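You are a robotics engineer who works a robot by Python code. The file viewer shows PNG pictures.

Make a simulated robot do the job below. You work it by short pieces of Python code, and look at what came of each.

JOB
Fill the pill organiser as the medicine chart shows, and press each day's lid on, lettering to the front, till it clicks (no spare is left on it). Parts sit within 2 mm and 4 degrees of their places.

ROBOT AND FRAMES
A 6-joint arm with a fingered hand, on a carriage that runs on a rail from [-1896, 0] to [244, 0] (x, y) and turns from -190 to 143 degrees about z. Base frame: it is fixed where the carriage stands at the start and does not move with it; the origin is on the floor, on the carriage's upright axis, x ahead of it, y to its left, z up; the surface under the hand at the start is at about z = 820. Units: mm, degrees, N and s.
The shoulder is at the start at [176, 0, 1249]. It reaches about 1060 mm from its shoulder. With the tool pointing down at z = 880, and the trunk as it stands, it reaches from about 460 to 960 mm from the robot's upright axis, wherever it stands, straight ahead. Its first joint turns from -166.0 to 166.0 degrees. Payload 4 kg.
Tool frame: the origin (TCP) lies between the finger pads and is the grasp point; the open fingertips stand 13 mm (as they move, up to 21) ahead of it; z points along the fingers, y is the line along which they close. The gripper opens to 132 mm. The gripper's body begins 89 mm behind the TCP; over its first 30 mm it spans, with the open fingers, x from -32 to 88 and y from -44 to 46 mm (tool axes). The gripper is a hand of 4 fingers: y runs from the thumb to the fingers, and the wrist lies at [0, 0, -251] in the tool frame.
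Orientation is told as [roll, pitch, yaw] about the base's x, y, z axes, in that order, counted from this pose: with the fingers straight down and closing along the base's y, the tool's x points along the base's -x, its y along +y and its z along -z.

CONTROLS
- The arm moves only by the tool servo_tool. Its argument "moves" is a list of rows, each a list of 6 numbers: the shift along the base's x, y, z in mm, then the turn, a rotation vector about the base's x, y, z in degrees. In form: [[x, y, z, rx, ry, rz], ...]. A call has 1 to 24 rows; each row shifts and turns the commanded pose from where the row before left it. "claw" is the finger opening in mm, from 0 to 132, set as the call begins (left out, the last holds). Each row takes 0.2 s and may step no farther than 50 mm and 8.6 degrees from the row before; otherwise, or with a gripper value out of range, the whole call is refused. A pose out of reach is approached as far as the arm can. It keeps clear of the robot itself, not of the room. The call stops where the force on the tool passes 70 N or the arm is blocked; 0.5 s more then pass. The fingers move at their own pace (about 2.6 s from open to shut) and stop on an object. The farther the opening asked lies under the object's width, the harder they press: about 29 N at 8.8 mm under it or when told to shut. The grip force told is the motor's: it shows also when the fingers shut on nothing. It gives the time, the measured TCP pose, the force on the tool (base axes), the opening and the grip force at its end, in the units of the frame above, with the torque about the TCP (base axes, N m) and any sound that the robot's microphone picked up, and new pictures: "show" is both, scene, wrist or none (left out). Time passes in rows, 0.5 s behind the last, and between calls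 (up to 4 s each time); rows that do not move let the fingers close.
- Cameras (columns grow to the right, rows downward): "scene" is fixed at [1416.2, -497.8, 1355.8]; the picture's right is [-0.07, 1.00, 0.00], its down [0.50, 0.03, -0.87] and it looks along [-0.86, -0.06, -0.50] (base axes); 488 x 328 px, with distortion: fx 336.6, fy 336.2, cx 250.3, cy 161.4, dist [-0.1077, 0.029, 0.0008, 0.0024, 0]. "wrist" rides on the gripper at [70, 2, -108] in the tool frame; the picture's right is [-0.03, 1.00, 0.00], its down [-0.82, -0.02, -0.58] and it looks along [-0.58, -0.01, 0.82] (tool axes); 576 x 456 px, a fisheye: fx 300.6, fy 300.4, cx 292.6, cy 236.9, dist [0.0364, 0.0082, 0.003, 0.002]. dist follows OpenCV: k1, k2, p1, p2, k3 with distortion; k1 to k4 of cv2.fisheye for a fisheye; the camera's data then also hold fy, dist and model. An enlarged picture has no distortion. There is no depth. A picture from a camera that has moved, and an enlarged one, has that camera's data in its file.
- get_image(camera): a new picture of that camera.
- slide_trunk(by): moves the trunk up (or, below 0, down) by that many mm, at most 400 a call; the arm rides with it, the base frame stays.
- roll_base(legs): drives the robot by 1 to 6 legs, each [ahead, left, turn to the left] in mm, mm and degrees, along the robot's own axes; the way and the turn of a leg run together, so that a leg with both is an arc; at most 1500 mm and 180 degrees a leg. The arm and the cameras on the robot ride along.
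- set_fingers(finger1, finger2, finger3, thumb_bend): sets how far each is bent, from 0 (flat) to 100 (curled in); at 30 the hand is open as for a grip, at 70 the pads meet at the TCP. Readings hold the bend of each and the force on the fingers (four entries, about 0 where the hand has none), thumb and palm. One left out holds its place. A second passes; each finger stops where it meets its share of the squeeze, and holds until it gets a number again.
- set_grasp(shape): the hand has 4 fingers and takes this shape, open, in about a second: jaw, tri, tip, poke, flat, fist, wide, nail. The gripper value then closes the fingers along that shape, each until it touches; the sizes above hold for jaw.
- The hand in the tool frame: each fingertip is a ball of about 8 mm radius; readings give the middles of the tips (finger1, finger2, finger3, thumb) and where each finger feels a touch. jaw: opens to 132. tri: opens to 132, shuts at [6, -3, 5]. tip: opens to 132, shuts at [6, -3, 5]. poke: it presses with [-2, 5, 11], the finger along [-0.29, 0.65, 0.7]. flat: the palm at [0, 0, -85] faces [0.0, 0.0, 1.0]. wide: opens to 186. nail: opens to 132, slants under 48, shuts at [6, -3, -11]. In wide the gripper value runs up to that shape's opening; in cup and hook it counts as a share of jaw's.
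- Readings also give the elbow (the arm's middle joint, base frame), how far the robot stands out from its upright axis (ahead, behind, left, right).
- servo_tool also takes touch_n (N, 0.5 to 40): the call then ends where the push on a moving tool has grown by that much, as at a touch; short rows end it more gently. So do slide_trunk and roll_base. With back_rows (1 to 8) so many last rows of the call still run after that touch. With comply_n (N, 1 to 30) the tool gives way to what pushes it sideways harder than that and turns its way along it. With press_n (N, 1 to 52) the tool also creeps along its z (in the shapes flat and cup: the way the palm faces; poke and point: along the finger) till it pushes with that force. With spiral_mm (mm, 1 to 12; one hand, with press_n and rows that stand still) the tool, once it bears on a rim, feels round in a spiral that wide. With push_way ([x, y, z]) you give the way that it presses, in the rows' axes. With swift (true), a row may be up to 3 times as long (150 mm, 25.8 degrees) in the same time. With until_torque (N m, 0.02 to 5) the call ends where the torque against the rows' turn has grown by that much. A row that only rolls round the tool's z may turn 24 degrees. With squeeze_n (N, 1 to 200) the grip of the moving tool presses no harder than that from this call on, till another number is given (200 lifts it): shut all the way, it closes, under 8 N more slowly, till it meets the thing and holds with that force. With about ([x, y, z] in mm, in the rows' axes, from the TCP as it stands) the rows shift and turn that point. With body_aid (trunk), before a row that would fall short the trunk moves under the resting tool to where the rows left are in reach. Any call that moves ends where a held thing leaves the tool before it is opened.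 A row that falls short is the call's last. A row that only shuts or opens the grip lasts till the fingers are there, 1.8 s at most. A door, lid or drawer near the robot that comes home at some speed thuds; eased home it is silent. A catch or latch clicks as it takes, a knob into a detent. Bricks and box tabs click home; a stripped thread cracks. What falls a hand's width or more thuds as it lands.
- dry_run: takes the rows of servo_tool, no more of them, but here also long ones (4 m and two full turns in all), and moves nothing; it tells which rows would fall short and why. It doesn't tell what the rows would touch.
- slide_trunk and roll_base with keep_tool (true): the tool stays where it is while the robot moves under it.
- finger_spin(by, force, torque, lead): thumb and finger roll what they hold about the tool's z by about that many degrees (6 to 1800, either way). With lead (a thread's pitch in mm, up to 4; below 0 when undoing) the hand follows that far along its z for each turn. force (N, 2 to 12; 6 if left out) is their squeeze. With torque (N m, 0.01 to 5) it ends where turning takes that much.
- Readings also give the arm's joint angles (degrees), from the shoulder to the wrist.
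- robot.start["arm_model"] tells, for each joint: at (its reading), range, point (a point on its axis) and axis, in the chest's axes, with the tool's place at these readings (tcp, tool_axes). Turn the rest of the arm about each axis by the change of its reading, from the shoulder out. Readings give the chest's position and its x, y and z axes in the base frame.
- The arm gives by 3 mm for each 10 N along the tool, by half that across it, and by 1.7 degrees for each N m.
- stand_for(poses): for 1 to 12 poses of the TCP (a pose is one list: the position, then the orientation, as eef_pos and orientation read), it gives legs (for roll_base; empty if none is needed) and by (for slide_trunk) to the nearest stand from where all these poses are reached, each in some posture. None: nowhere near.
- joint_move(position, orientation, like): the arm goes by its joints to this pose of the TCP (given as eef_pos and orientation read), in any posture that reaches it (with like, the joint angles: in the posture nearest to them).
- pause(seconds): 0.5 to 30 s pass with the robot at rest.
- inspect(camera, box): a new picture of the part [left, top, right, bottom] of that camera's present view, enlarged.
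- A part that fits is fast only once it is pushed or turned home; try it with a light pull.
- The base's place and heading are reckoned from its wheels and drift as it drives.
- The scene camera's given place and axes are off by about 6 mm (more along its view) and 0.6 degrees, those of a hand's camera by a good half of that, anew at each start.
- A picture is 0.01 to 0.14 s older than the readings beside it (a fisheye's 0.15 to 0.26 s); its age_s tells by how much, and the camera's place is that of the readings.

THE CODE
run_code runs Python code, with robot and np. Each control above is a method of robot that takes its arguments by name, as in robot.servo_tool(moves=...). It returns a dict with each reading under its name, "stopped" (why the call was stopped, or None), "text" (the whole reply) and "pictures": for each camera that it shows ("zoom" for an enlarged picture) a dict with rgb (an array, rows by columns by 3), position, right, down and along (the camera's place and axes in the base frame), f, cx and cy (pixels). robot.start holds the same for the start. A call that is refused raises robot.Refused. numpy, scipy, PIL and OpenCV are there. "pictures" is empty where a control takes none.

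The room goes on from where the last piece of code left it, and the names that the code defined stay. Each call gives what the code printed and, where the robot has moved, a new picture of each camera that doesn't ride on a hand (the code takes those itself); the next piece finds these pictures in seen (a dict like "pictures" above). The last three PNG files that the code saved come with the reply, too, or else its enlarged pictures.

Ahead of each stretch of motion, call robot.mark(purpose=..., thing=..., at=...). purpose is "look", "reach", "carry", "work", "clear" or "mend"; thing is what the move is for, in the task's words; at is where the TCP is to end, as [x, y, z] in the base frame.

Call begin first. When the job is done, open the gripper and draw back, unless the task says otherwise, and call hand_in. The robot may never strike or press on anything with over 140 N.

Request:
begin()

```text
The code runs in /workdir/runs/start0.
time_s: 0.0
eef_pos: [267.9, -466.8, 1136.4]
orientation: [0.1, 0.0, 0.0]
wrist_force: [-1.1, 0.3, -0.3]
moment: [0.02, 0.02, -0.01]
opening: 132.0
grip_force: 0.0
shape: jaw
bend: [30.0, 30.0, 30.0, 30.0]
finger forces: [0.1, 0.0, 0.0, 0.0, 0.0, 0.0]
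fingertips: [[17.5, 74.6, 4.9], [-17.4, 73.4, 5.4], [-17.6, -74.2, 4.6], [17.2, -74.1, 5.8]]
joint angles: [79.0, 20.7, 0.0, 115.5, 0.0, 43.8, -169.0]
elbow: [210.7, -185.9, 1630.1]
trunk travel left (down, up): [-563.0, 65.0]
robot x, y, heading: [-0.4, -1.2, 0.1]
stands out: [474.0, 2126.0, 238.0, 551.0]
chest position: [175.6, -0.1, 1248.4]
chest axes: [[1.0, 0.0, 0.0], [0.0, 1.0, 0.0], [0.0, 0.0, 1.0]]
at 0 s; pictures: scene
```

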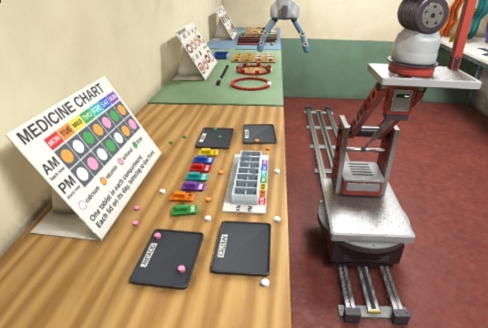

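```python
print(robot.start.keys())
for k,v in robot.start.items():
    if k not in('pictures','text'): print(k, v)
print({k:{kk:vv for kk,vv in v.items() if kk!='rgb'} for k,v in robot.start['pictures'].items()})
from PIL import Image
def save(p,name,scale=1):
    im=Image.fromarray(np.asarray(p['rgb']).astype(np.uint8))
    if scale!=1: im=im.resize((int(im.width*scale),int(im.height*scale)),Image.LANCZOS)
    im.save(name)
r=robot.inspect(camera='scene',box=[0,70,170,245]); save(r['pictures']['zoom'],'z1.png'); print(r['text'], {k:v for k,v in r['pictures']['zoom'].items() if k!='rgb'}, r['pictures']['zoom']['rgb'].shape)
r=robot.inspect(camera='scene',box=[120,110,300,300]); save(r['pictures']['zoom'],'z2.png')
r=robot.get_image(camera='wrist'); save(r['pictures']['wrist'],'w0.png',1.5);print({k:v for k,v in r['pictures']['wrist'].items() if k!='rgb'})
```

```text
dict_keys(['stopped', 'text', 'time_s', 'eef_pos', 'orientation', 'wrist_force', 'moment', 'opening', 'grip_force', 'shape', 'bend', 'finger forces', 'fingertips', 'joint angles', 'elbow', 'trunk travel left (down, up)', 'robot x, y, heading', 'stands out', 'chest position', 'chest axes', 'pictures', 'arm_model'])
stopped None
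time_s 0.0
eef_pos [267.9, -466.8, 1136.4]
orientation [0.1, 0.0, 0.0]
wrist_force [-1.1, 0.3, -0.3]
moment [0.02, 0.02, -0.01]
opening 132.0
grip_force 0.0
shape jaw
bend [30.0, 30.0, 30.0, 30.0]
finger forces [0.1, 0.0, 0.0, 0.0, 0.0, 0.0]
fingertips [[17.5, 74.6, 4.9], [-17.4, 73.4, 5.4], [-17.6, -74.2, 4.6], [17.2, -74.1, 5.8]]
joint angles [79.0, 20.7, 0.0, 115.5, 0.0, 43.8, -169.0]
elbow [210.7, -185.9, 1630.1]
trunk travel left (down, up) [-563.0, 65.0]
robot x, y, heading [-0.4, -1.2, 0.1]
stands out [474.0, 2126.0, 238.0, 551.0]
chest position [175.6, -0.1, 1248.4]
chest axes [[1.0, 0.0, 0.0], [0.0, 1.0, 0.0], [0.0, 0.0, 1.0]]
arm_model {'at': [78.98, 20.67, 0.0, 115.5, 0.0, 43.83, -168.97], 'range': [[-164.0, 164.0], [-84.0, 118.0], [0.0, 0.0], [2.0, 147.0], [-164.0, 164.0], [-115.0, 115.0], [-172.0, 172.0]], 'point': [[0.0, 0.0, -162.5], [0.0, 0.0, 0.0], [8.6, -44.1, 119.0], [35.8, -183.7, 382.6], [57.2, -293.8, 323.5], [91.1, -467.6, 139.1], [91.1, -467.6, 69.1]], 'axis': [[0.0, 0.0, -1.0], [0.9815, 0.1912, 0.0], [0.0, 0.0, 0.0], [0.9815, 0.1912, 0.0], [0.1324, -0.6798, -0.7213], [0.9815, 0.1913, -0.0001], [0.0, -0.0001, -1.0]], 'slides': [False, False, False, False, False, False, False], 'tcp': [91.1, -467.6, -112.3], 'tool_axes': [[-1.0, 0.0, 0.0], [0.0, 1.0, -0.0001], [0.0, -0.0001, -1.0]]}
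{'scene': {'position': array([1416.2, -497.8, 1355.8]), 'right': array([-0.0689,  0.9976,  0.    ]), 'down': array([ 0.5003,  0.0345, -0.8651]), 'along': array([-0.8631, -0.0596, -0.5015]), 'f': 336.6, 'cx': 250.3, 'cy': 161.4, 'fy': 336.2, 'dist': array([-0.1077,  0.029 ,  0.0008,  0.0024,  0.    ]), 'model': 'radial', 'age_s': 0.095}, 'wrist': {'position': array([ 197.7, -466.2, 1244.1]), 'right': array([ 2.580e-02,  9.997e-01, -4.000e-04]), 'down': array([ 0.8164, -0.0208,  0.5772]), 'along': array([ 0.577 , -0.0152, -0.8166]), 'f': 300.6, 'cx': 292.6, 'cy': 236.9, 'fy': 300.4, 'dist': array([0.0364, 0.0082, 0.003 , 0.002 ]), 'model': 'fisheye', 'age_s': 0.211}}
1.75 times; it has an f, cx and cy of its own {'position': array([1416.2, -497.8, 1355.8]), 'right': array([-0.0689,  0.9976,  0.    ]), 'down': array([ 0.5003,  0.0345, -0.8651]), 'along': array([-0.8631, -0.0596, -0.5015]), 'f': 587.5, 'cx': 475.8, 'cy': 171.5, 'age_s': 0.095} (327, 488, 3)
{'position': array([ 197.7, -466.2, 1244.1]), 'right': array([ 2.580e-02,  9.997e-01, -4.000e-04]), 'down': array([ 0.8164, -0.0208,  0.5772]), 'along': array([ 0.577 , -0.0152, -0.8166]), 'f': 300.6, 'cx': 292.6, 'cy': 236.9, 'fy': 300.4, 'dist': array([0.0364, 0.0082, 0.003 , 0.002 ]), 'model': 'fisheye', 'age_s': 0.211}
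at 0 s; pictures: z1.png, z2.png, w0.png
```

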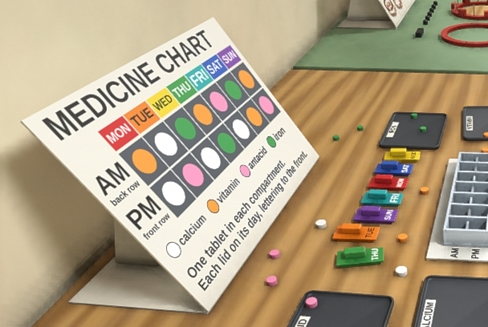

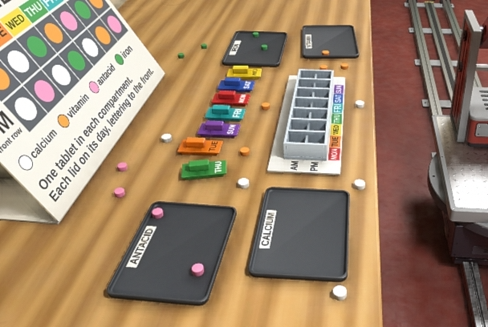

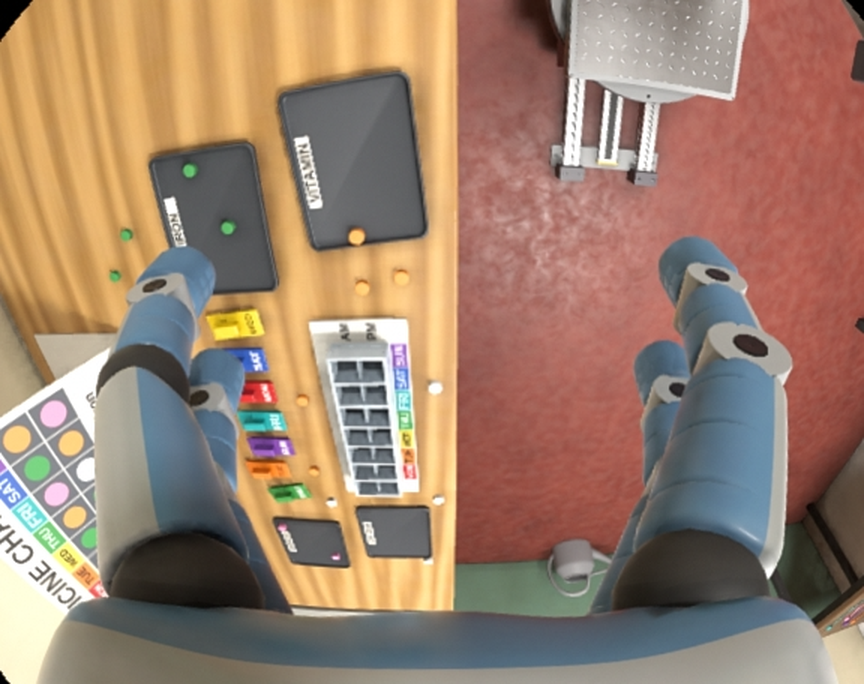

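```python
r=robot.inspect(camera='scene',box=[20,85,150,200]); save(r['pictures']['zoom'],'z1.png',2); print(r['text'])
r=robot.inspect(camera='scene',box=[200,145,290,220]); save(r['pictures']['zoom'],'z2.png',2);print(r['text'])
r=robot.inspect(camera='scene',box=[150,145,240,220]); save(r['pictures']['zoom'],'z3.png',2)
```

```text
2.69 times; it has an f, cx and cy of its own
4.34 times; it has an f, cx and cy of its own
at 0 s; pictures: z1.png, z2.png, z3.png
```

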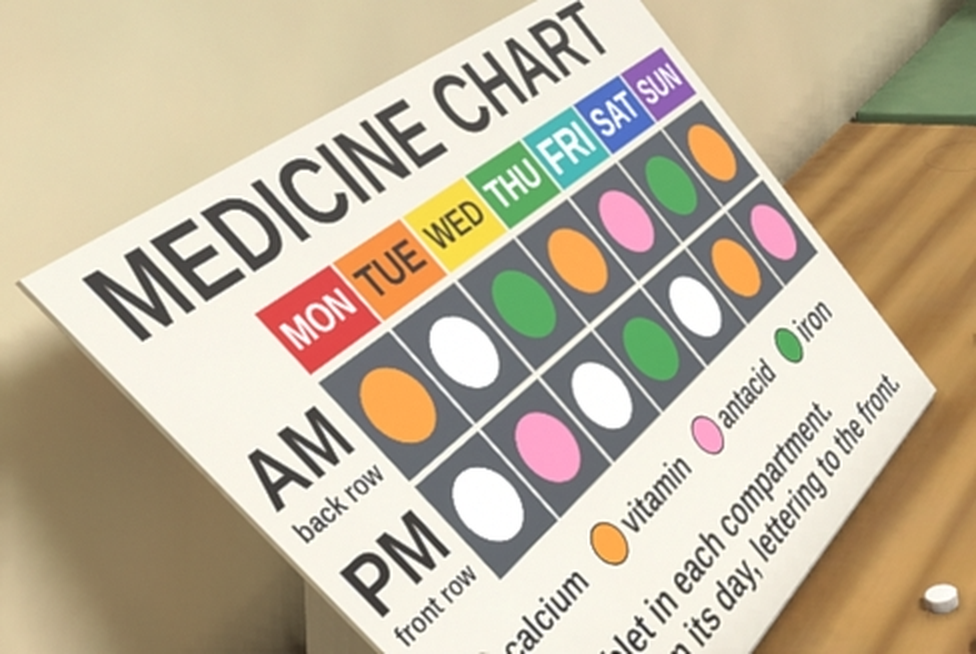

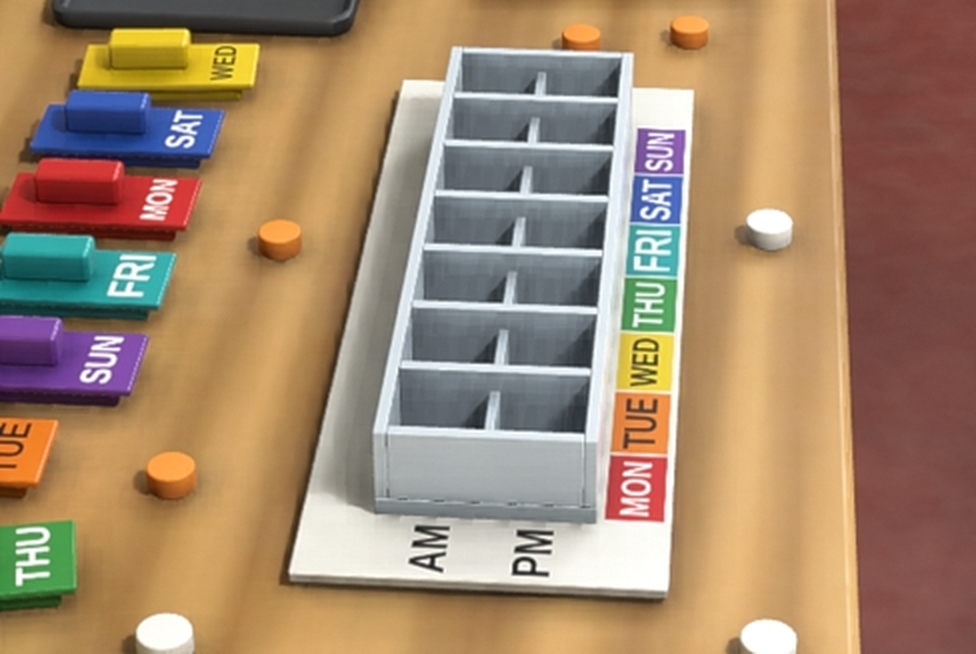

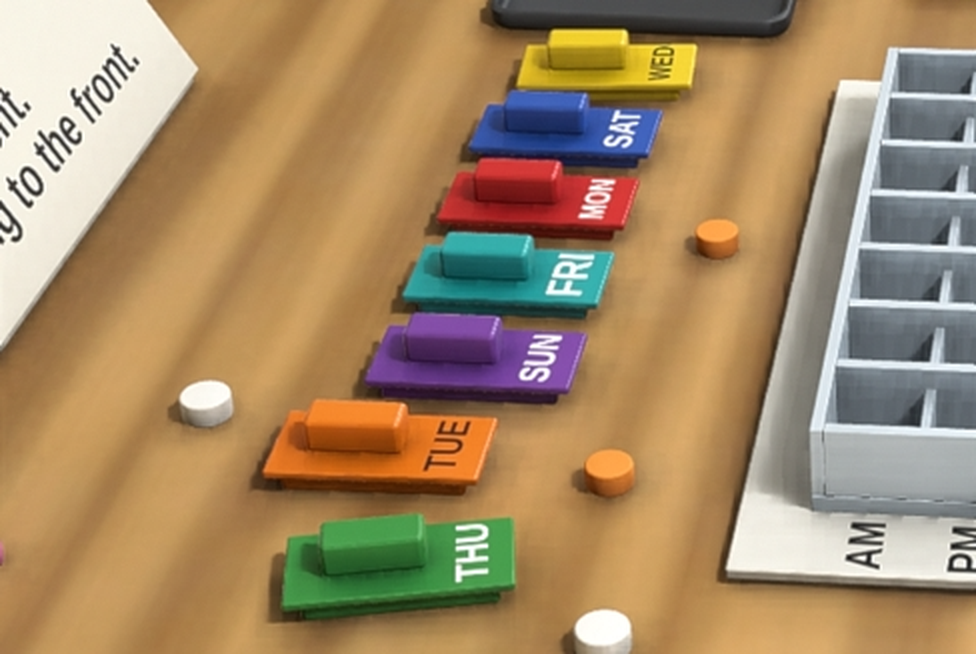

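```python
r=robot.inspect(camera='wrist',box=[180,190,310,350]); save(r['pictures']['zoom'],'z1.png',2); print(r['text'])
r=robot.inspect(camera='wrist',box=[120,190,240,350]); save(r['pictures']['zoom'],'z2.png',2);print(r['text'])
r=robot.inspect(camera='wrist',box=[60,30,310,220]); save(r['pictures']['zoom'],'z3.png',2)
```

```text
3.33 times; it has an f, cx and cy of its own
3.13 times; it has an f, cx and cy of its own
at 0 s; pictures: z1.png, z2.png, z3.png
```

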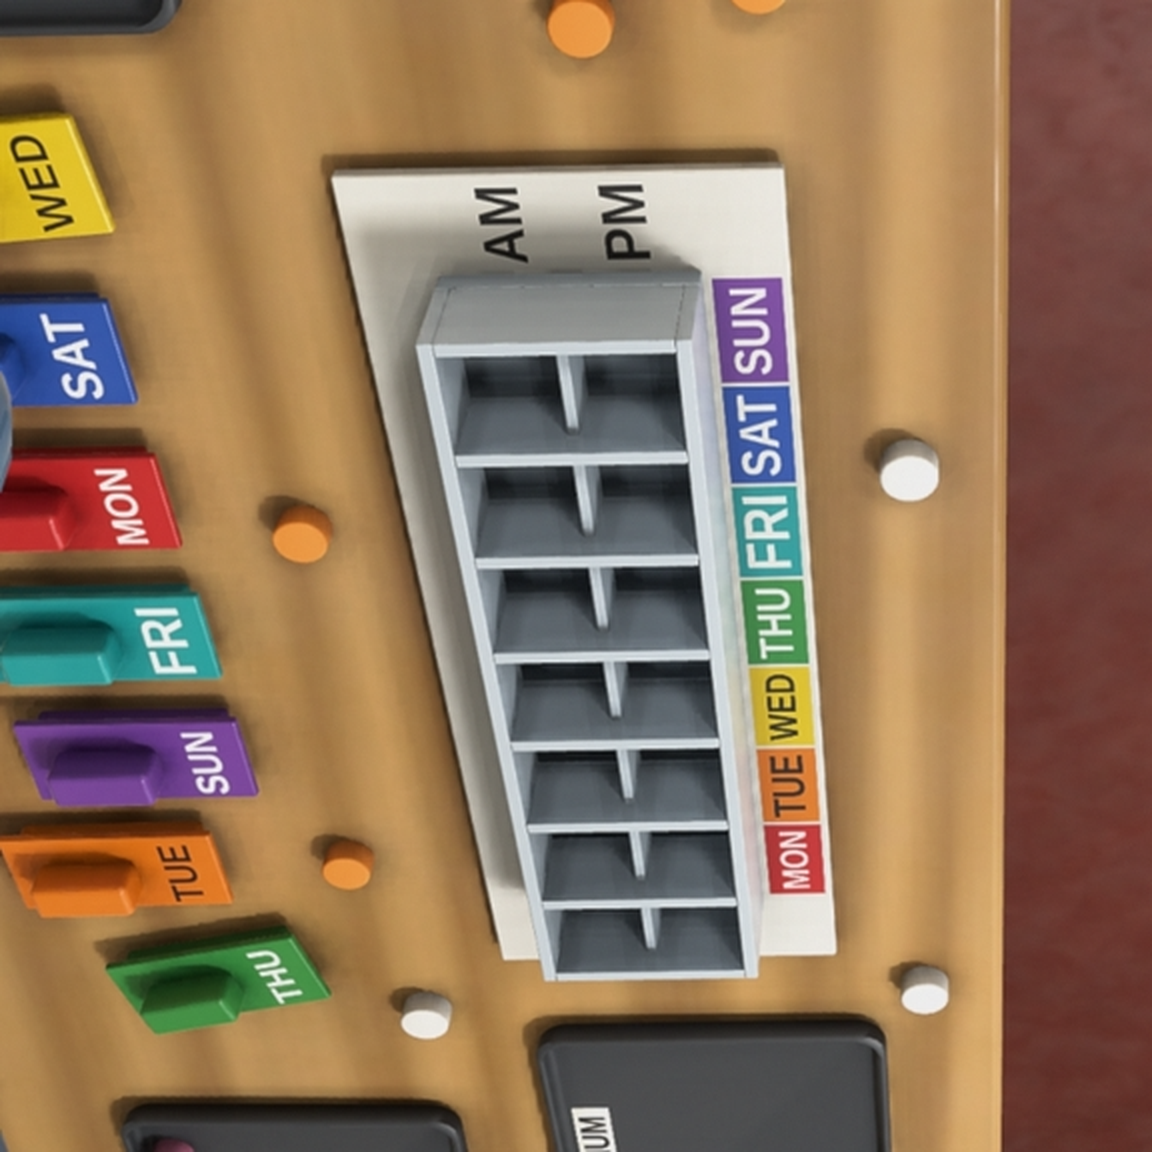

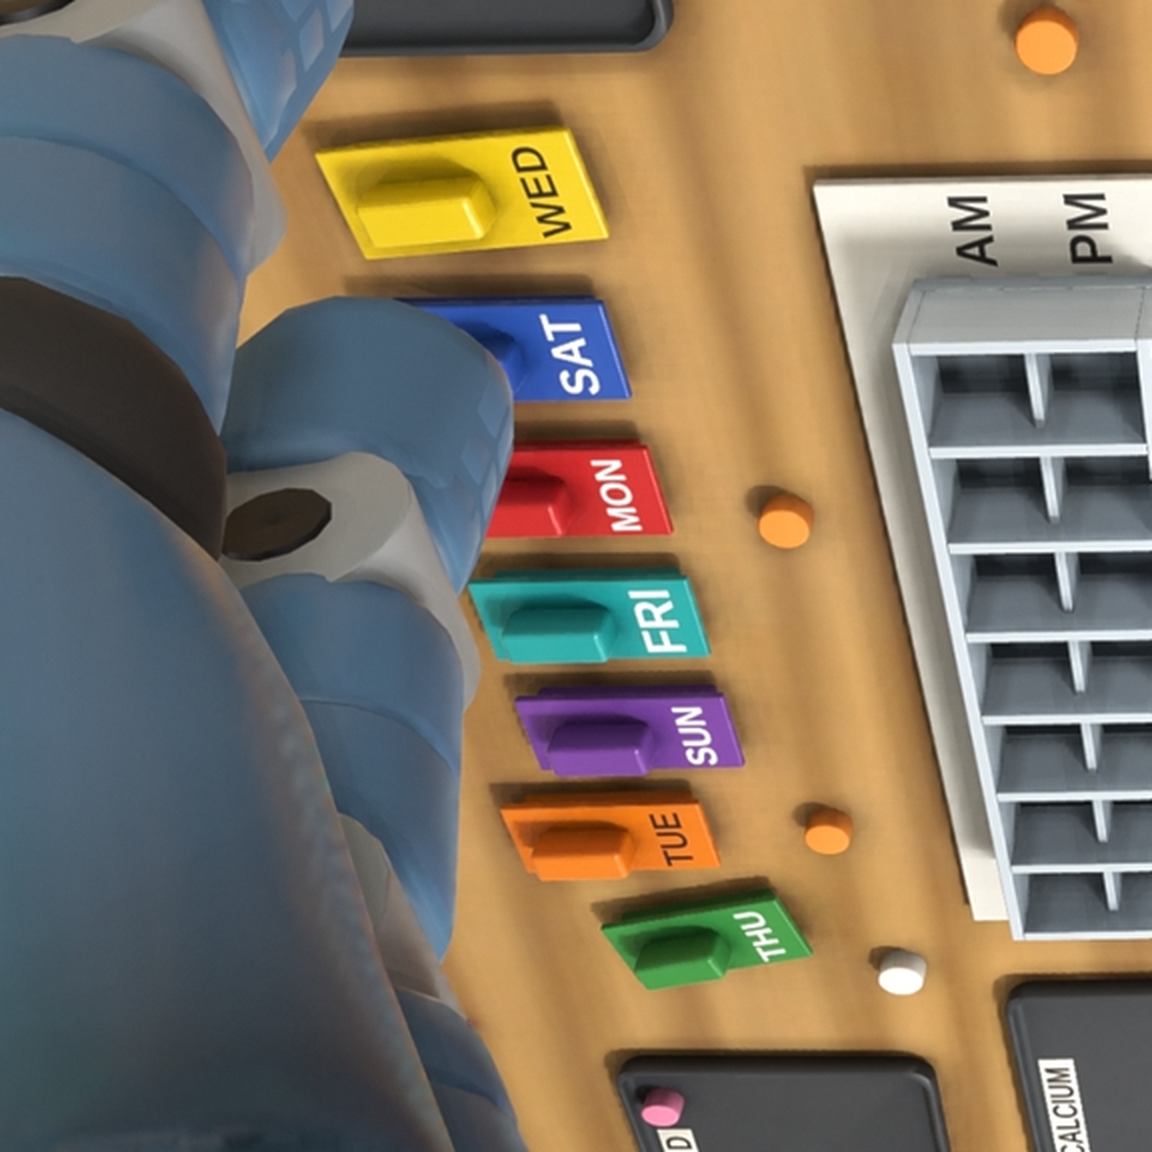

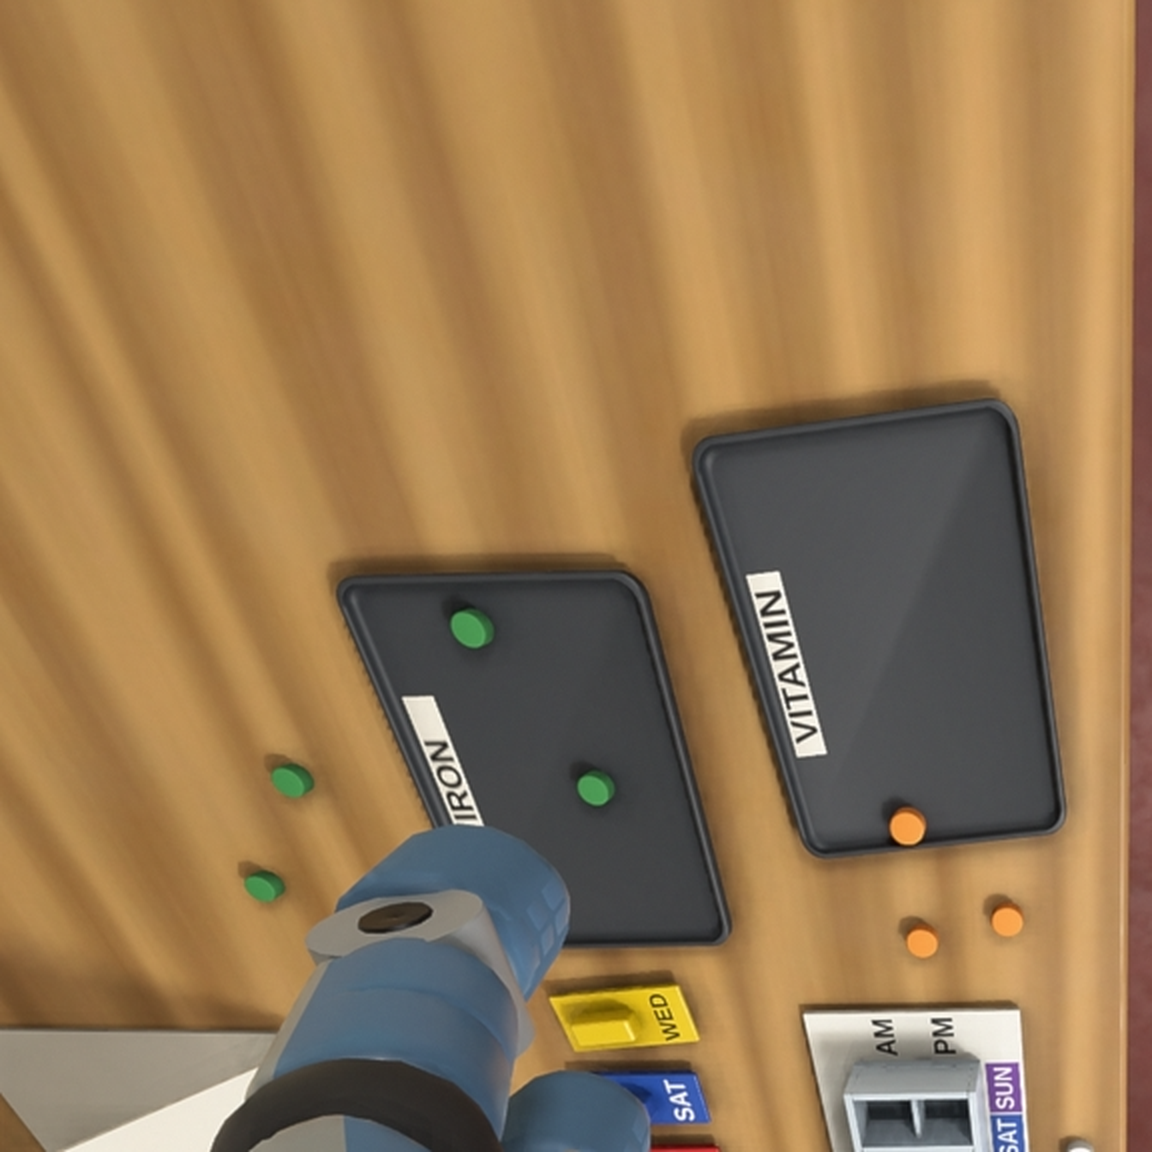

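```python
import cv2
from scipy.spatial.transform import Rotation as Rot
from scipy.optimize import least_squares
np.set_printoptions(precision=2,suppress=True,linewidth=160)
def camR(p): return np.array([p['right'],p['down'],p['along']],float).T
def undist(p,uv):
    uv=np.asarray(uv,float).reshape(-1,2)
    K=np.array([[p['f'],0,p['cx']],[0,p.get('fy',p['f']),p['cy']],[0,0,1]])
    m=p.get('model')
    if m=='fisheye': n=cv2.fisheye.undistortPoints(uv[:,None,:],K,np.array(p['dist'],float))[:,0]
    elif m=='radial': n=cv2.undistortPoints(uv[:,None,:],K,np.array(p['dist'],float))[:,0]
    else: n=(uv-K[:2,2])/[K[0,0],K[1,1]]
    return np.c_[n,np.ones(len(n))]
def rays(p,uv):
    d=undist(p,uv)@camR(p).T
    return d/np.linalg.norm(d,axis=1)[:,None]
def onz(p,uv,z):
    d=rays(p,uv); o=np.array(p['position'],float)
    return o+d*((z-o[2])/d[:,2])[:,None]
def proj(p,P):
    P=np.asarray(P,float).reshape(-1,3)
    c=(P-np.array(p['position']))@camR(p)
    K=np.array([[p['f'],0,p['cx']],[0,p.get('fy',p['f']),p['cy']],[0,0,1]])
    m=p.get('model')
    if m=='fisheye': return cv2.fisheye.projectPoints(c[:,None,:],np.zeros(3),np.zeros(3),K,np.array(p['dist'],float))[0][:,0]
    if m=='radial': return cv2.projectPoints(c,np.zeros(3),np.zeros(3),K,np.array(p['dist'],float))[0][:,0]
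    return c[:,:2]/c[:,2:]*[K[0,0],K[1,1]]+K[:2,2]
def tri(obs):
    A=np.zeros((3,3));b=np.zeros(3);L=[]
    for p,uv in obs:
        d=rays(p,uv)[0];o=np.array(p['position']);M=np.eye(3)-np.outer(d,d);A+=M;b+=M@o;L.append((M,o))
    X=np.linalg.solve(A,b)
    return X,[np.linalg.norm(M@(X-o)) for M,o in L]
S0=robot.get_image(camera='scene')['pictures']['scene']
W0=robot.get_image(camera='wrist')['pictures']['wrist']
save(S0,'s0.png',3);save(W0,'w0.png',2.5)
print(r['pictures']['zoom'].keys(), {k:v for k,v in r['pictures']['zoom'].items() if k!='rgb'})
```

```text
dict_keys(['position', 'right', 'down', 'along', 'f', 'cx', 'cy', 'age_s', 'rgb']) {'position': array([ 197.7, -466.2, 1244.1]), 'right': array([ 0.03,  1.  , -0.  ]), 'down': array([ 0.82, -0.02,  0.58]), 'along': array([ 0.58, -0.02, -0.82]), 'f': 479.3, 'cx': 543.5, 'cy': 543.3, 'age_s': 0.211}
at 0 s; pictures: s0.png, w0.png
```

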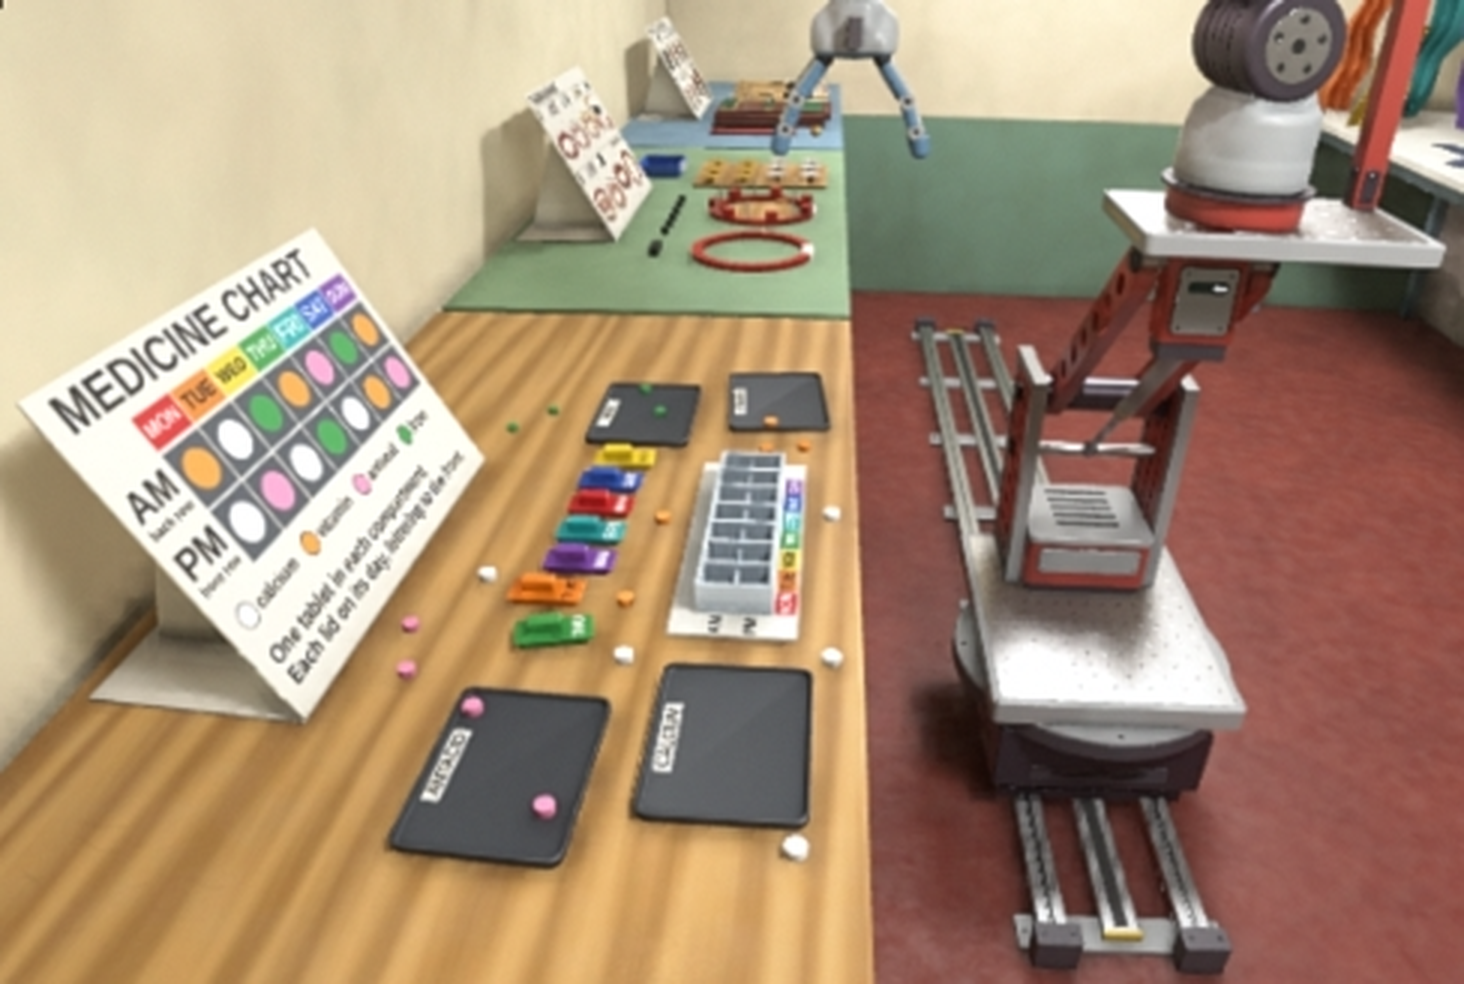

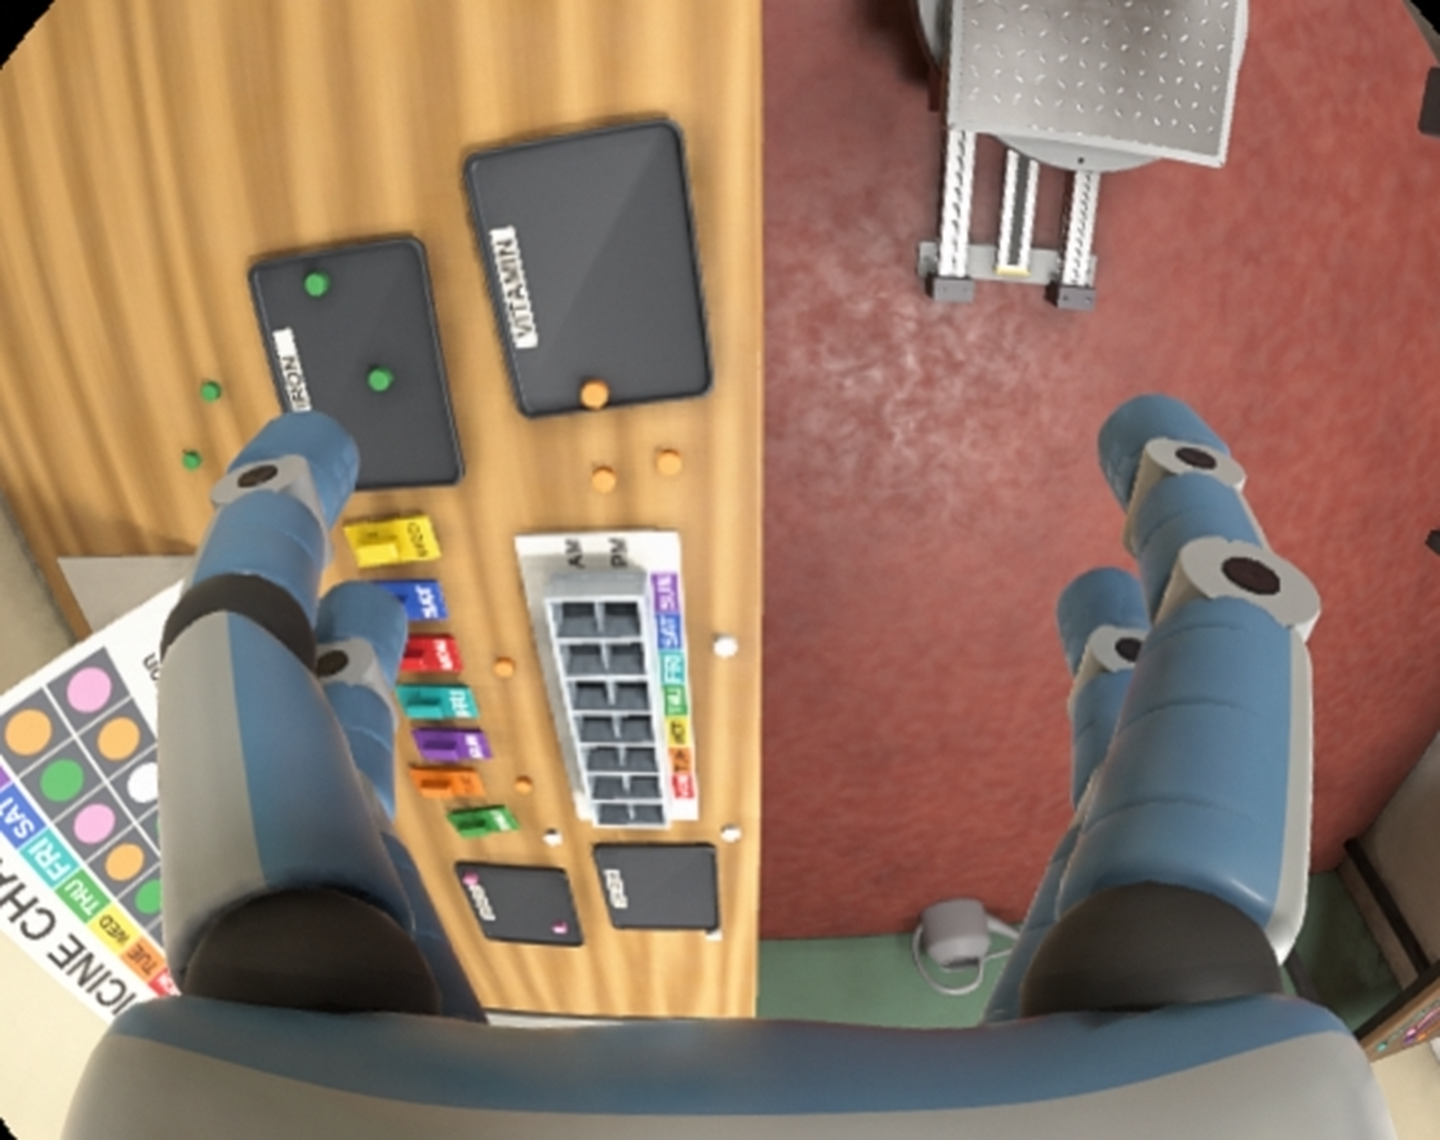

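```python
pairs={'g1':((646,387),(316,284)),'g2':((660,410),(379,379)),'g3':((553,410),(211,391)),'g4':((513,427),(192,460)),
'o1':((771,421),(594,393)),'o2':((804,446),(668,462)),'o3':((766,447),(604,479)),'o4':((663,516),(505,666)),'o5':((626,597),(524,785)),
'w1':((832,513),(725,646)),'w2':((832,656),(731,833)),'w3':((624,654),(553,837)),'w4':((795,847),(713,935)),'p1':((472,706),(471,879)),'p2':((544,805),(560,929))}
for k,(a,b) in pairs.items():
    a=(np.array(a)+.5)/3-.5;b=(np.array(b)+.5)/2.5-.5
    X,e=tri([(S0,a),(W0,b)]);print(k,X,np.round(e,1),onz(S0,a,824)[0],onz(W0,b,824)[0])
for k,a in {'w5':(487,573),'p3':(410,623),'p4':(406,668)}.items():
    print(k,onz(S0,(np.array(a)+.5)/3-.5,824))
for k,a in {'chartFL':(305,720),'chartFR':(484,459),'edge1':(851,320),'edge2':(872,980)}.items():
    print(k,onz(S0,(np.array(a)+.5)/3-.5,820))
```

```text
g1 [ 262.44 -713.52  824.96] [1.8 1.8] [ 262.47 -711.97  824.  ] [ 262.6  -716.22  824.  ]
g2 [ 327.23 -685.59  824.46] [1.4 1.4] [ 327.66 -684.28  824.  ] [ 327.47 -687.43  824.  ]
g3 [ 321.78 -820.01  818.4 ] [1.9 1.9] [ 335.79 -814.44  824.  ] [ 320.34 -817.86  824.  ]
g4 [ 370.41 -857.25  818.74] [2.4 2.4] [ 383.87 -850.93  824.  ] [ 368.7  -855.61  824.  ]
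o1 [ 347.51 -550.51  823.84] [1.6 1.6] [ 348.48 -548.94  824.  ] [ 347.48 -552.06  824.  ]
o2 [ 397.5  -510.16  818.09] [1.5 1.5] [ 409.01 -508.56  824.  ] [ 394.74 -511.01  824.  ]
o3 [ 406.79 -552.21  820.13] [0.7 0.7] [ 414.37 -551.1   824.  ] [ 404.91 -552.16  824.  ]
o4 [ 561.02 -648.21  820.08] [1.7 1.7] [ 568.33 -645.38  824.  ] [ 558.07 -648.35  824.  ]
o5 [ 700.02 -661.81  820.86] [2.3 2.3] [ 705.44 -658.52  824.  ] [ 697.12 -662.81  824.  ]
w1 [ 544.49 -478.75  820.1 ] [1.8 1.8] [ 550.93 -477.06  824.  ] [ 541.26 -480.46  824.  ]
w2 [ 769.57 -479.49  820.78] [2.8 2.8] [ 773.54 -476.84  824.  ] [ 765.13 -482.14  824.  ]
w3 [ 777.65 -650.12  820.35] [2.5 2.5] [ 783.14 -646.5   824.  ] [ 773.66 -651.26  824.  ]
w4 [ 966.6  -504.18  820.01] [3.6 3.6] [ 970.18 -500.57  824.  ] [ 959.47 -507.39  824.  ]
p1 [ 853.61 -755.12  824.4 ] [2.1 2.1] [ 854.43 -752.98  824.  ] [ 855.71 -757.96  824.  ]
p2 [ 947.96 -675.71  825.75] [2.8 2.8] [ 947.48 -673.36  824.  ] [ 952.76 -679.72  824.  ]
w5 [[ 678.62 -793.35  824.  ]]
p3 [[ 757.33 -838.63  824.  ]]
p4 [[ 815.32 -820.77  824.  ]]
chartFL [[ 877.88 -880.7   820.  ]]
chartFR [[ 456.24 -864.58  820.  ]]
edge1 [[  -3.86 -448.72  820.  ]]
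edge2 [[1061.73 -452.71  820.  ]]
at 0 s; pictures: none, as the robot has not moved
```

```python
def P_(x,y,z=812,yaw=-90): return [x,y,z,0,0,yaw]
sets={'all':[P_(262,-714),P_(322,-820),P_(397,-510),P_(948,-676),P_(752,-841),P_(811,-823),P_(673,-795),P_(544,-479),P_(544,-479,950),P_(854,-755)],
'noP':[P_(262,-714),P_(322,-820),P_(397,-510),P_(673,-795),P_(544,-479),P_(544,-479,950),P_(778,-650)],
'P':[P_(948,-676),P_(752,-841),P_(811,-823),P_(500,-550,900)],
'p2':[P_(948,-676)],'p3':[P_(752,-841)],'p4':[P_(811,-823)],'p1':[P_(854,-755)],'w4':[P_(967,-504)]}
for k,v in sets.items():
    try:
        r=robot.stand_for(poses=v); print(k,r['text'] if r else r)
    except Exception as e: print(k,e)
```

```text
all legs: [[247.0, 0.0, 0.0], [0.0, 0.0, -30.0]]
by: -300.0
noP legs: [[149.9, 0.0, 0.0], [0.0, 0.0, -30.0]]
by: -200.0
P legs: [[247.0, 0.0, 0.0], [0.0, 0.0, -60.0]]
by: -300.0
p2 legs: [[247.0, 0.0, 0.0], [0.0, 0.0, -30.0]]
by: -300.0
p3 legs: [[247.0, 0.0, 0.0], [0.0, 0.0, -60.0]]
by: -300.0
p4 legs: [[247.0, 0.0, 0.0], [0.0, 0.0, -60.0]]
by: -300.0
p1 legs: [[247.0, 0.0, 0.0], [0.0, 0.0, -30.0]]
by: -300.0
w4 legs: [[224.9, 0.0, 0.0], [0.0, 0.0, -15.0]]
by: -200.0
at 0 s; pictures: scene
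```

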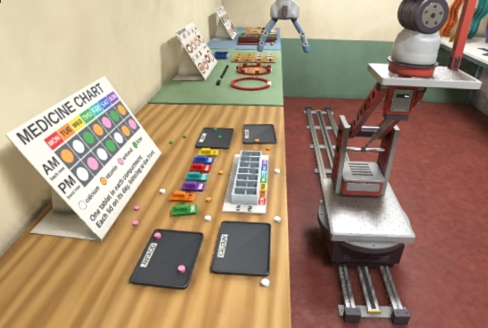

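```python
for k,(a,b) in {'platFR':((995,708),(950,130)),'platFL':((1242,708),(1225,160)),'railend':((1123,935),(1013,270))}.items():
    a=(np.array(a)+.5)/3-.5;b=(np.array(b)+.5)/2.5-.5
    X,e=tri([(S0,a),(W0,b)]);print(k,X,np.round(e,1))
for z in (1040,1060,1080):
    print(z,onz(S0,np.array([(1105,191),(1145,240),(1443,248),(1385,203)])/3,z))
def zoom_at(cam,ref,P,half):
    uv=proj(ref,P)[0]
    H,W=ref['rgb'].shape[:2]
    hx,hy=(half,half) if cam=='wrist' else (half*1.488,half)
    box=[max(0,uv[0]-hx),max(0,uv[1]-hy),min(W,uv[0]+hx),min(H,uv[1]+hy)]
    r=robot.inspect(camera=cam,box=[int(round(b)) for b in box]); p=r['pictures']['zoom']; p['txt']=r['text']
    return p
def ortho(ps,x0,x1,y0,y1,z,s=4):
    # picture as seen from the robot's side: right = -x, up = -y
    xs=np.arange(x1,x0,-1/s);ys=np.arange(y0,y1,1/s)
    X,Y=np.meshgrid(xs,ys);P=np.stack([X,Y,np.full_like(X,z)],-1).reshape(-1,3)
    out=np.zeros(X.shape+(3,),np.uint8);best=np.full(X.shape,-1e9)
    for p in ps:
        uv=proj(p,P).reshape(X.shape+(2,)).astype(np.float32);H,W=p['rgb'].shape[:2]
        m=np.minimum(np.minimum(uv[...,0],W-1-uv[...,0]),np.minimum(uv[...,1],H-1-uv[...,1]))
        im=cv2.remap(np.asarray(p['rgb']).astype(np.uint8),uv[...,0],uv[...,1],cv2.INTER_CUBIC)
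        k=(m>0)&(m>best);out[k]=im[k];best[k]=m[k]
    return out
def grid(im,x0,x1,y0,y1,s,step=50):
    im=im.copy()
    for x in range(int(np.ceil(x0/step))*step,int(x1)+1,step):
        u=int(round((x1-x)*s));cv2.line(im,(u,0),(u,12),(0,0,255),1);cv2.putText(im,str(x),(u-14,26),0,.45,(0,0,255),1)
    for y in range(int(np.ceil(y0/step))*step,int(y1)+1,step):
        v=int(round((y-y0)*s));cv2.line(im,(0,v),(12,v),(0,0,255),1);cv2.putText(im,str(y),(14,v+4),0,.45,(0,0,255),1)
    return im
WZ0=[zoom_at('wrist',W0,[x,y,820],40) for x in (290,380,470,580,700,850) for y in (-810,-710,-610,-510)]
SZ0=[zoom_at('scene',S0,[x,y,820],27) for x in (300,500,650,770,870,960) for y in (-820,-680,-540)]
print(WZ0[0]['txt'],WZ0[12]['txt'],SZ0[0]['txt'],SZ0[-1]['txt'])
Image.fromarray(grid(ortho(WZ0,220,1020,-900,-440,817,2),220,1020,-900,-440,2)).save('o1.png')
Image.fromarray(grid(ortho(SZ0,220,1020,-900,-440,817,2),220,1020,-900,-440,2)).save('o2.png')
```

```text
platFR [ 198.94 -196.18  255.52] [0. 0.]
platFL [189.84 198.93 264.82] [0.7 0.7]
railend [424.57   2.22   0.34] [3.1 3.1]
1040 [[  77.95 -127.41 1040.  ]
 [ 301.86 -136.45 1040.  ]
 [ 279.65  214.95 1040.  ]
 [  76.04  245.72 1040.  ]]
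1060 [[ 162.71 -150.86 1060.  ]
 [ 372.44 -159.34 1060.  ]
 [ 351.63  169.81 1060.  ]
 [ 160.92  198.63 1060.  ]]
1080 [[ 247.46 -174.32 1080.  ]
 [ 443.01 -182.22 1080.  ]
 [ 423.61  124.67 1080.  ]
 [ 245.79  151.54 1080.  ]]
3.83 times; it has an f, cx and cy of its own 5.26 times; it has an f, cx and cy of its own 5.97 times; it has an f, cx and cy of its own 5.80 times; it has an f, cx and cy of its own
at 0 s; pictures: o1.png, o2.png
```

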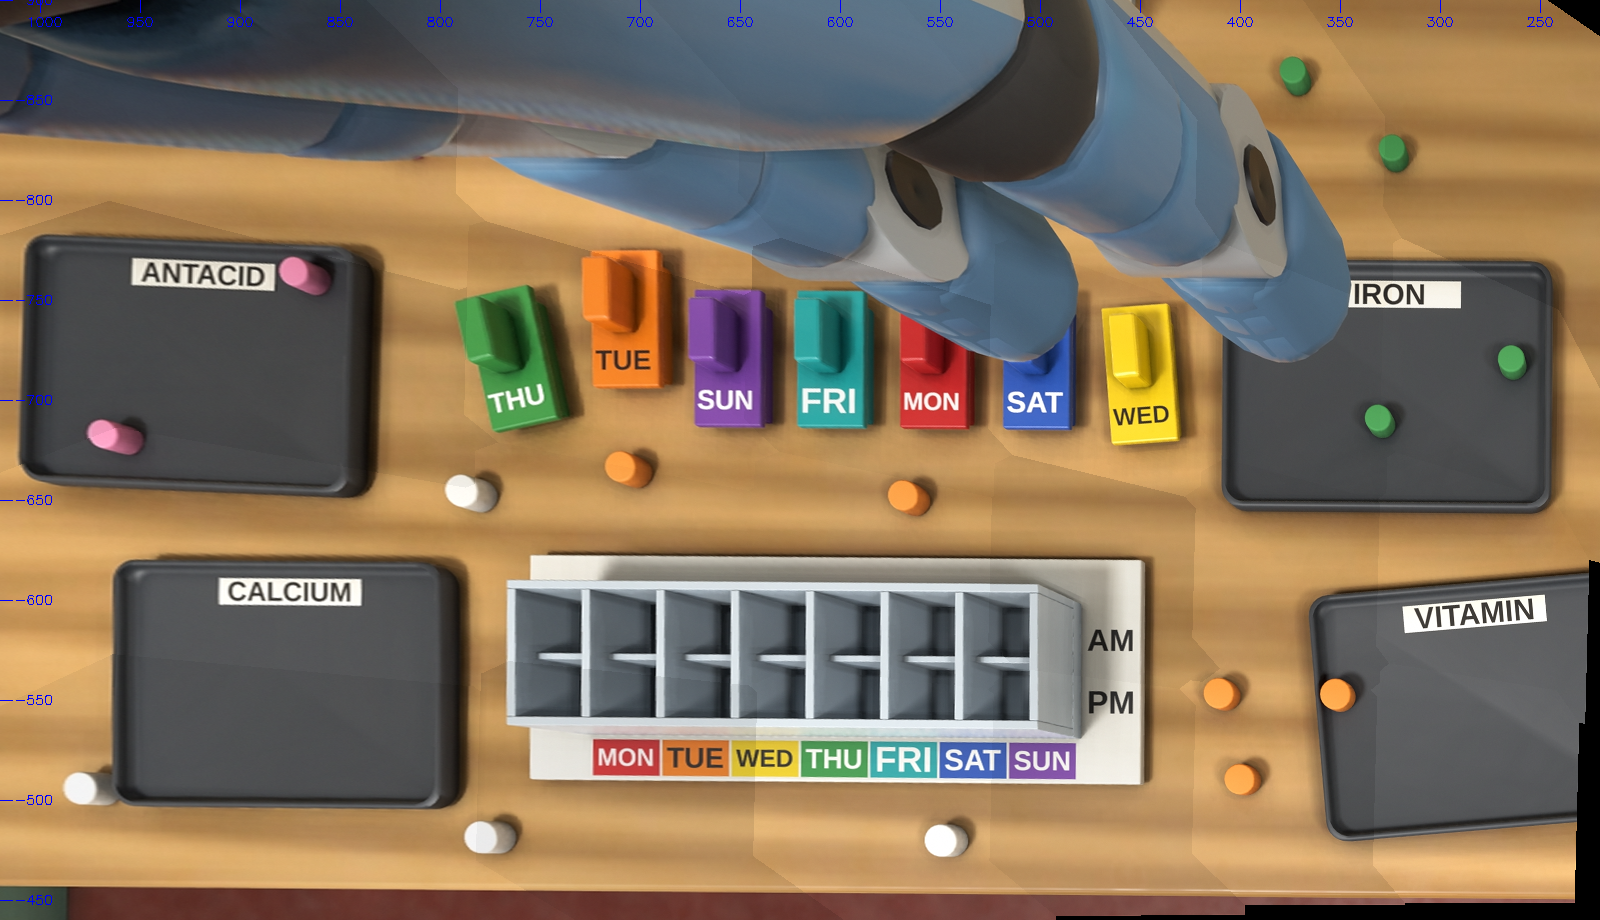

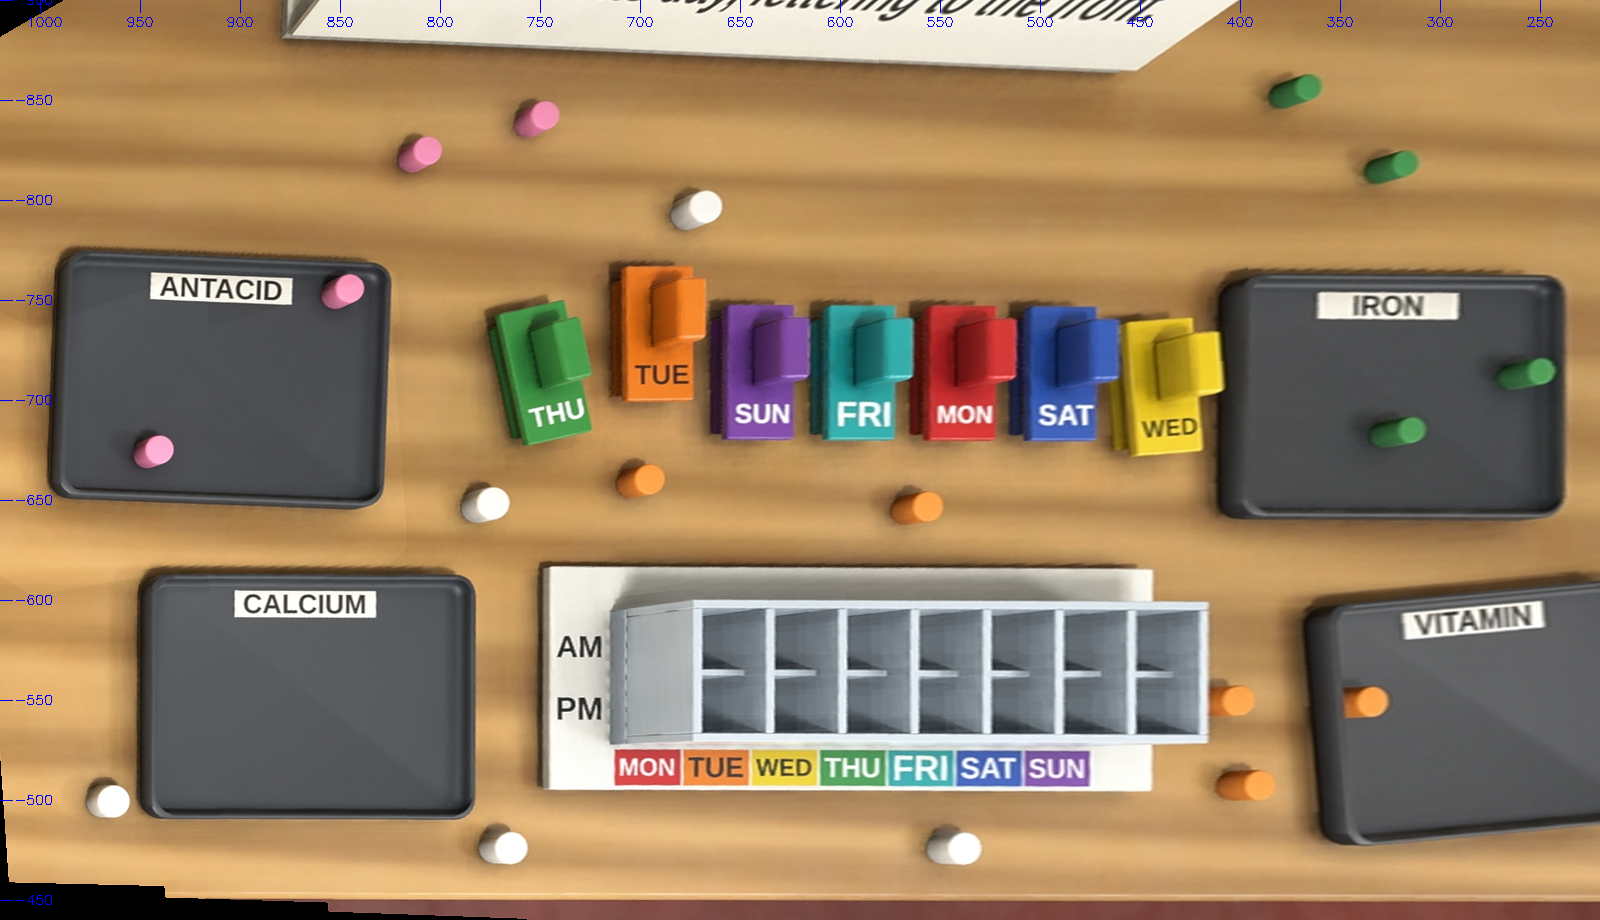

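```python
robot.mark(purpose='reach',thing='iron tablet',at=[327,-686,815])
r=robot.set_grasp(shape='nail');print(r['text'])
r=robot.slide_trunk(by=-300,keep_tool=True);print(r['text'])
W1=robot.get_image(camera='wrist')['pictures']['wrist'];save(W1,'w.png',2)
```

```text
time_s: 0.9
eef_pos: [267.9, -466.7, 1136.4]
orientation: [0.1, 0.0, 0.0]
wrist_force: [-1.1, 0.3, -0.7]
moment: [0.02, 0.01, -0.01]
opening: 132.0
grip_force: 0.0
shape: nail
bend: [30.0, 30.0, 30.0, 30.0]
finger forces: [0.0, 0.0, 0.0, 0.0, 0.0, 0.0]
fingertips: [[17.5, 74.6, 4.9], [-17.4, 73.4, 5.4], [-17.6, -74.2, 4.6], [17.2, -74.1, 5.8]]
joint angles: [79.0, 20.7, 0.0, 115.5, 0.0, 43.8, -169.0]
elbow: [210.7, -185.9, 1630.1]
trunk travel left (down, up): [-563.0, 65.0]
robot x, y, heading: [-0.4, -1.2, 0.1]
stands out: [474.0, 2126.0, 238.0, 551.0]
chest position: [175.6, -0.1, 1248.4]
chest axes: [[1.0, 0.0, 0.0], [0.0, 1.0, 0.0], [0.0, 0.0, 1.0]]
time_s: 2.2
eef_pos: [267.7, -466.8, 1136.6]
orientation: [0.1, 0.0, 0.0]
wrist_force: [-0.2, 0.1, -0.5]
moment: [-0.01, 0.03, 0.0]
opening: 132.0
grip_force: 0.0
shape: nail
bend: [30.0, 30.0, 30.0, 30.0]
finger forces: [0.0, 0.1, 0.0, 0.1, 0.1, 0.0]
fingertips: [[17.5, 74.6, 4.9], [-17.4, 73.4, 5.4], [-17.6, -74.2, 4.6], [17.2, -74.1, 5.8]]
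joint angles: [82.7, 17.2, 0.0, 114.4, 0.0, 48.4, -172.6]
elbow: [228.2, -163.4, 1608.9]
out of reach, approached as far as the arm can: row 1
trunk travel left (down, up): [-528.0, 100.0]
robot x, y, heading: [-0.5, -1.2, 0.1]
stands out: [474.0, 2126.0, 238.0, 551.0]
chest position: [207.6, -0.8, 1214.5]
chest axes: [[1.0, 0.0, 0.0], [0.0, 1.0, 0.0], [0.0, 0.0, 1.0]]
at 2 s; pictures: scene, w.png
```

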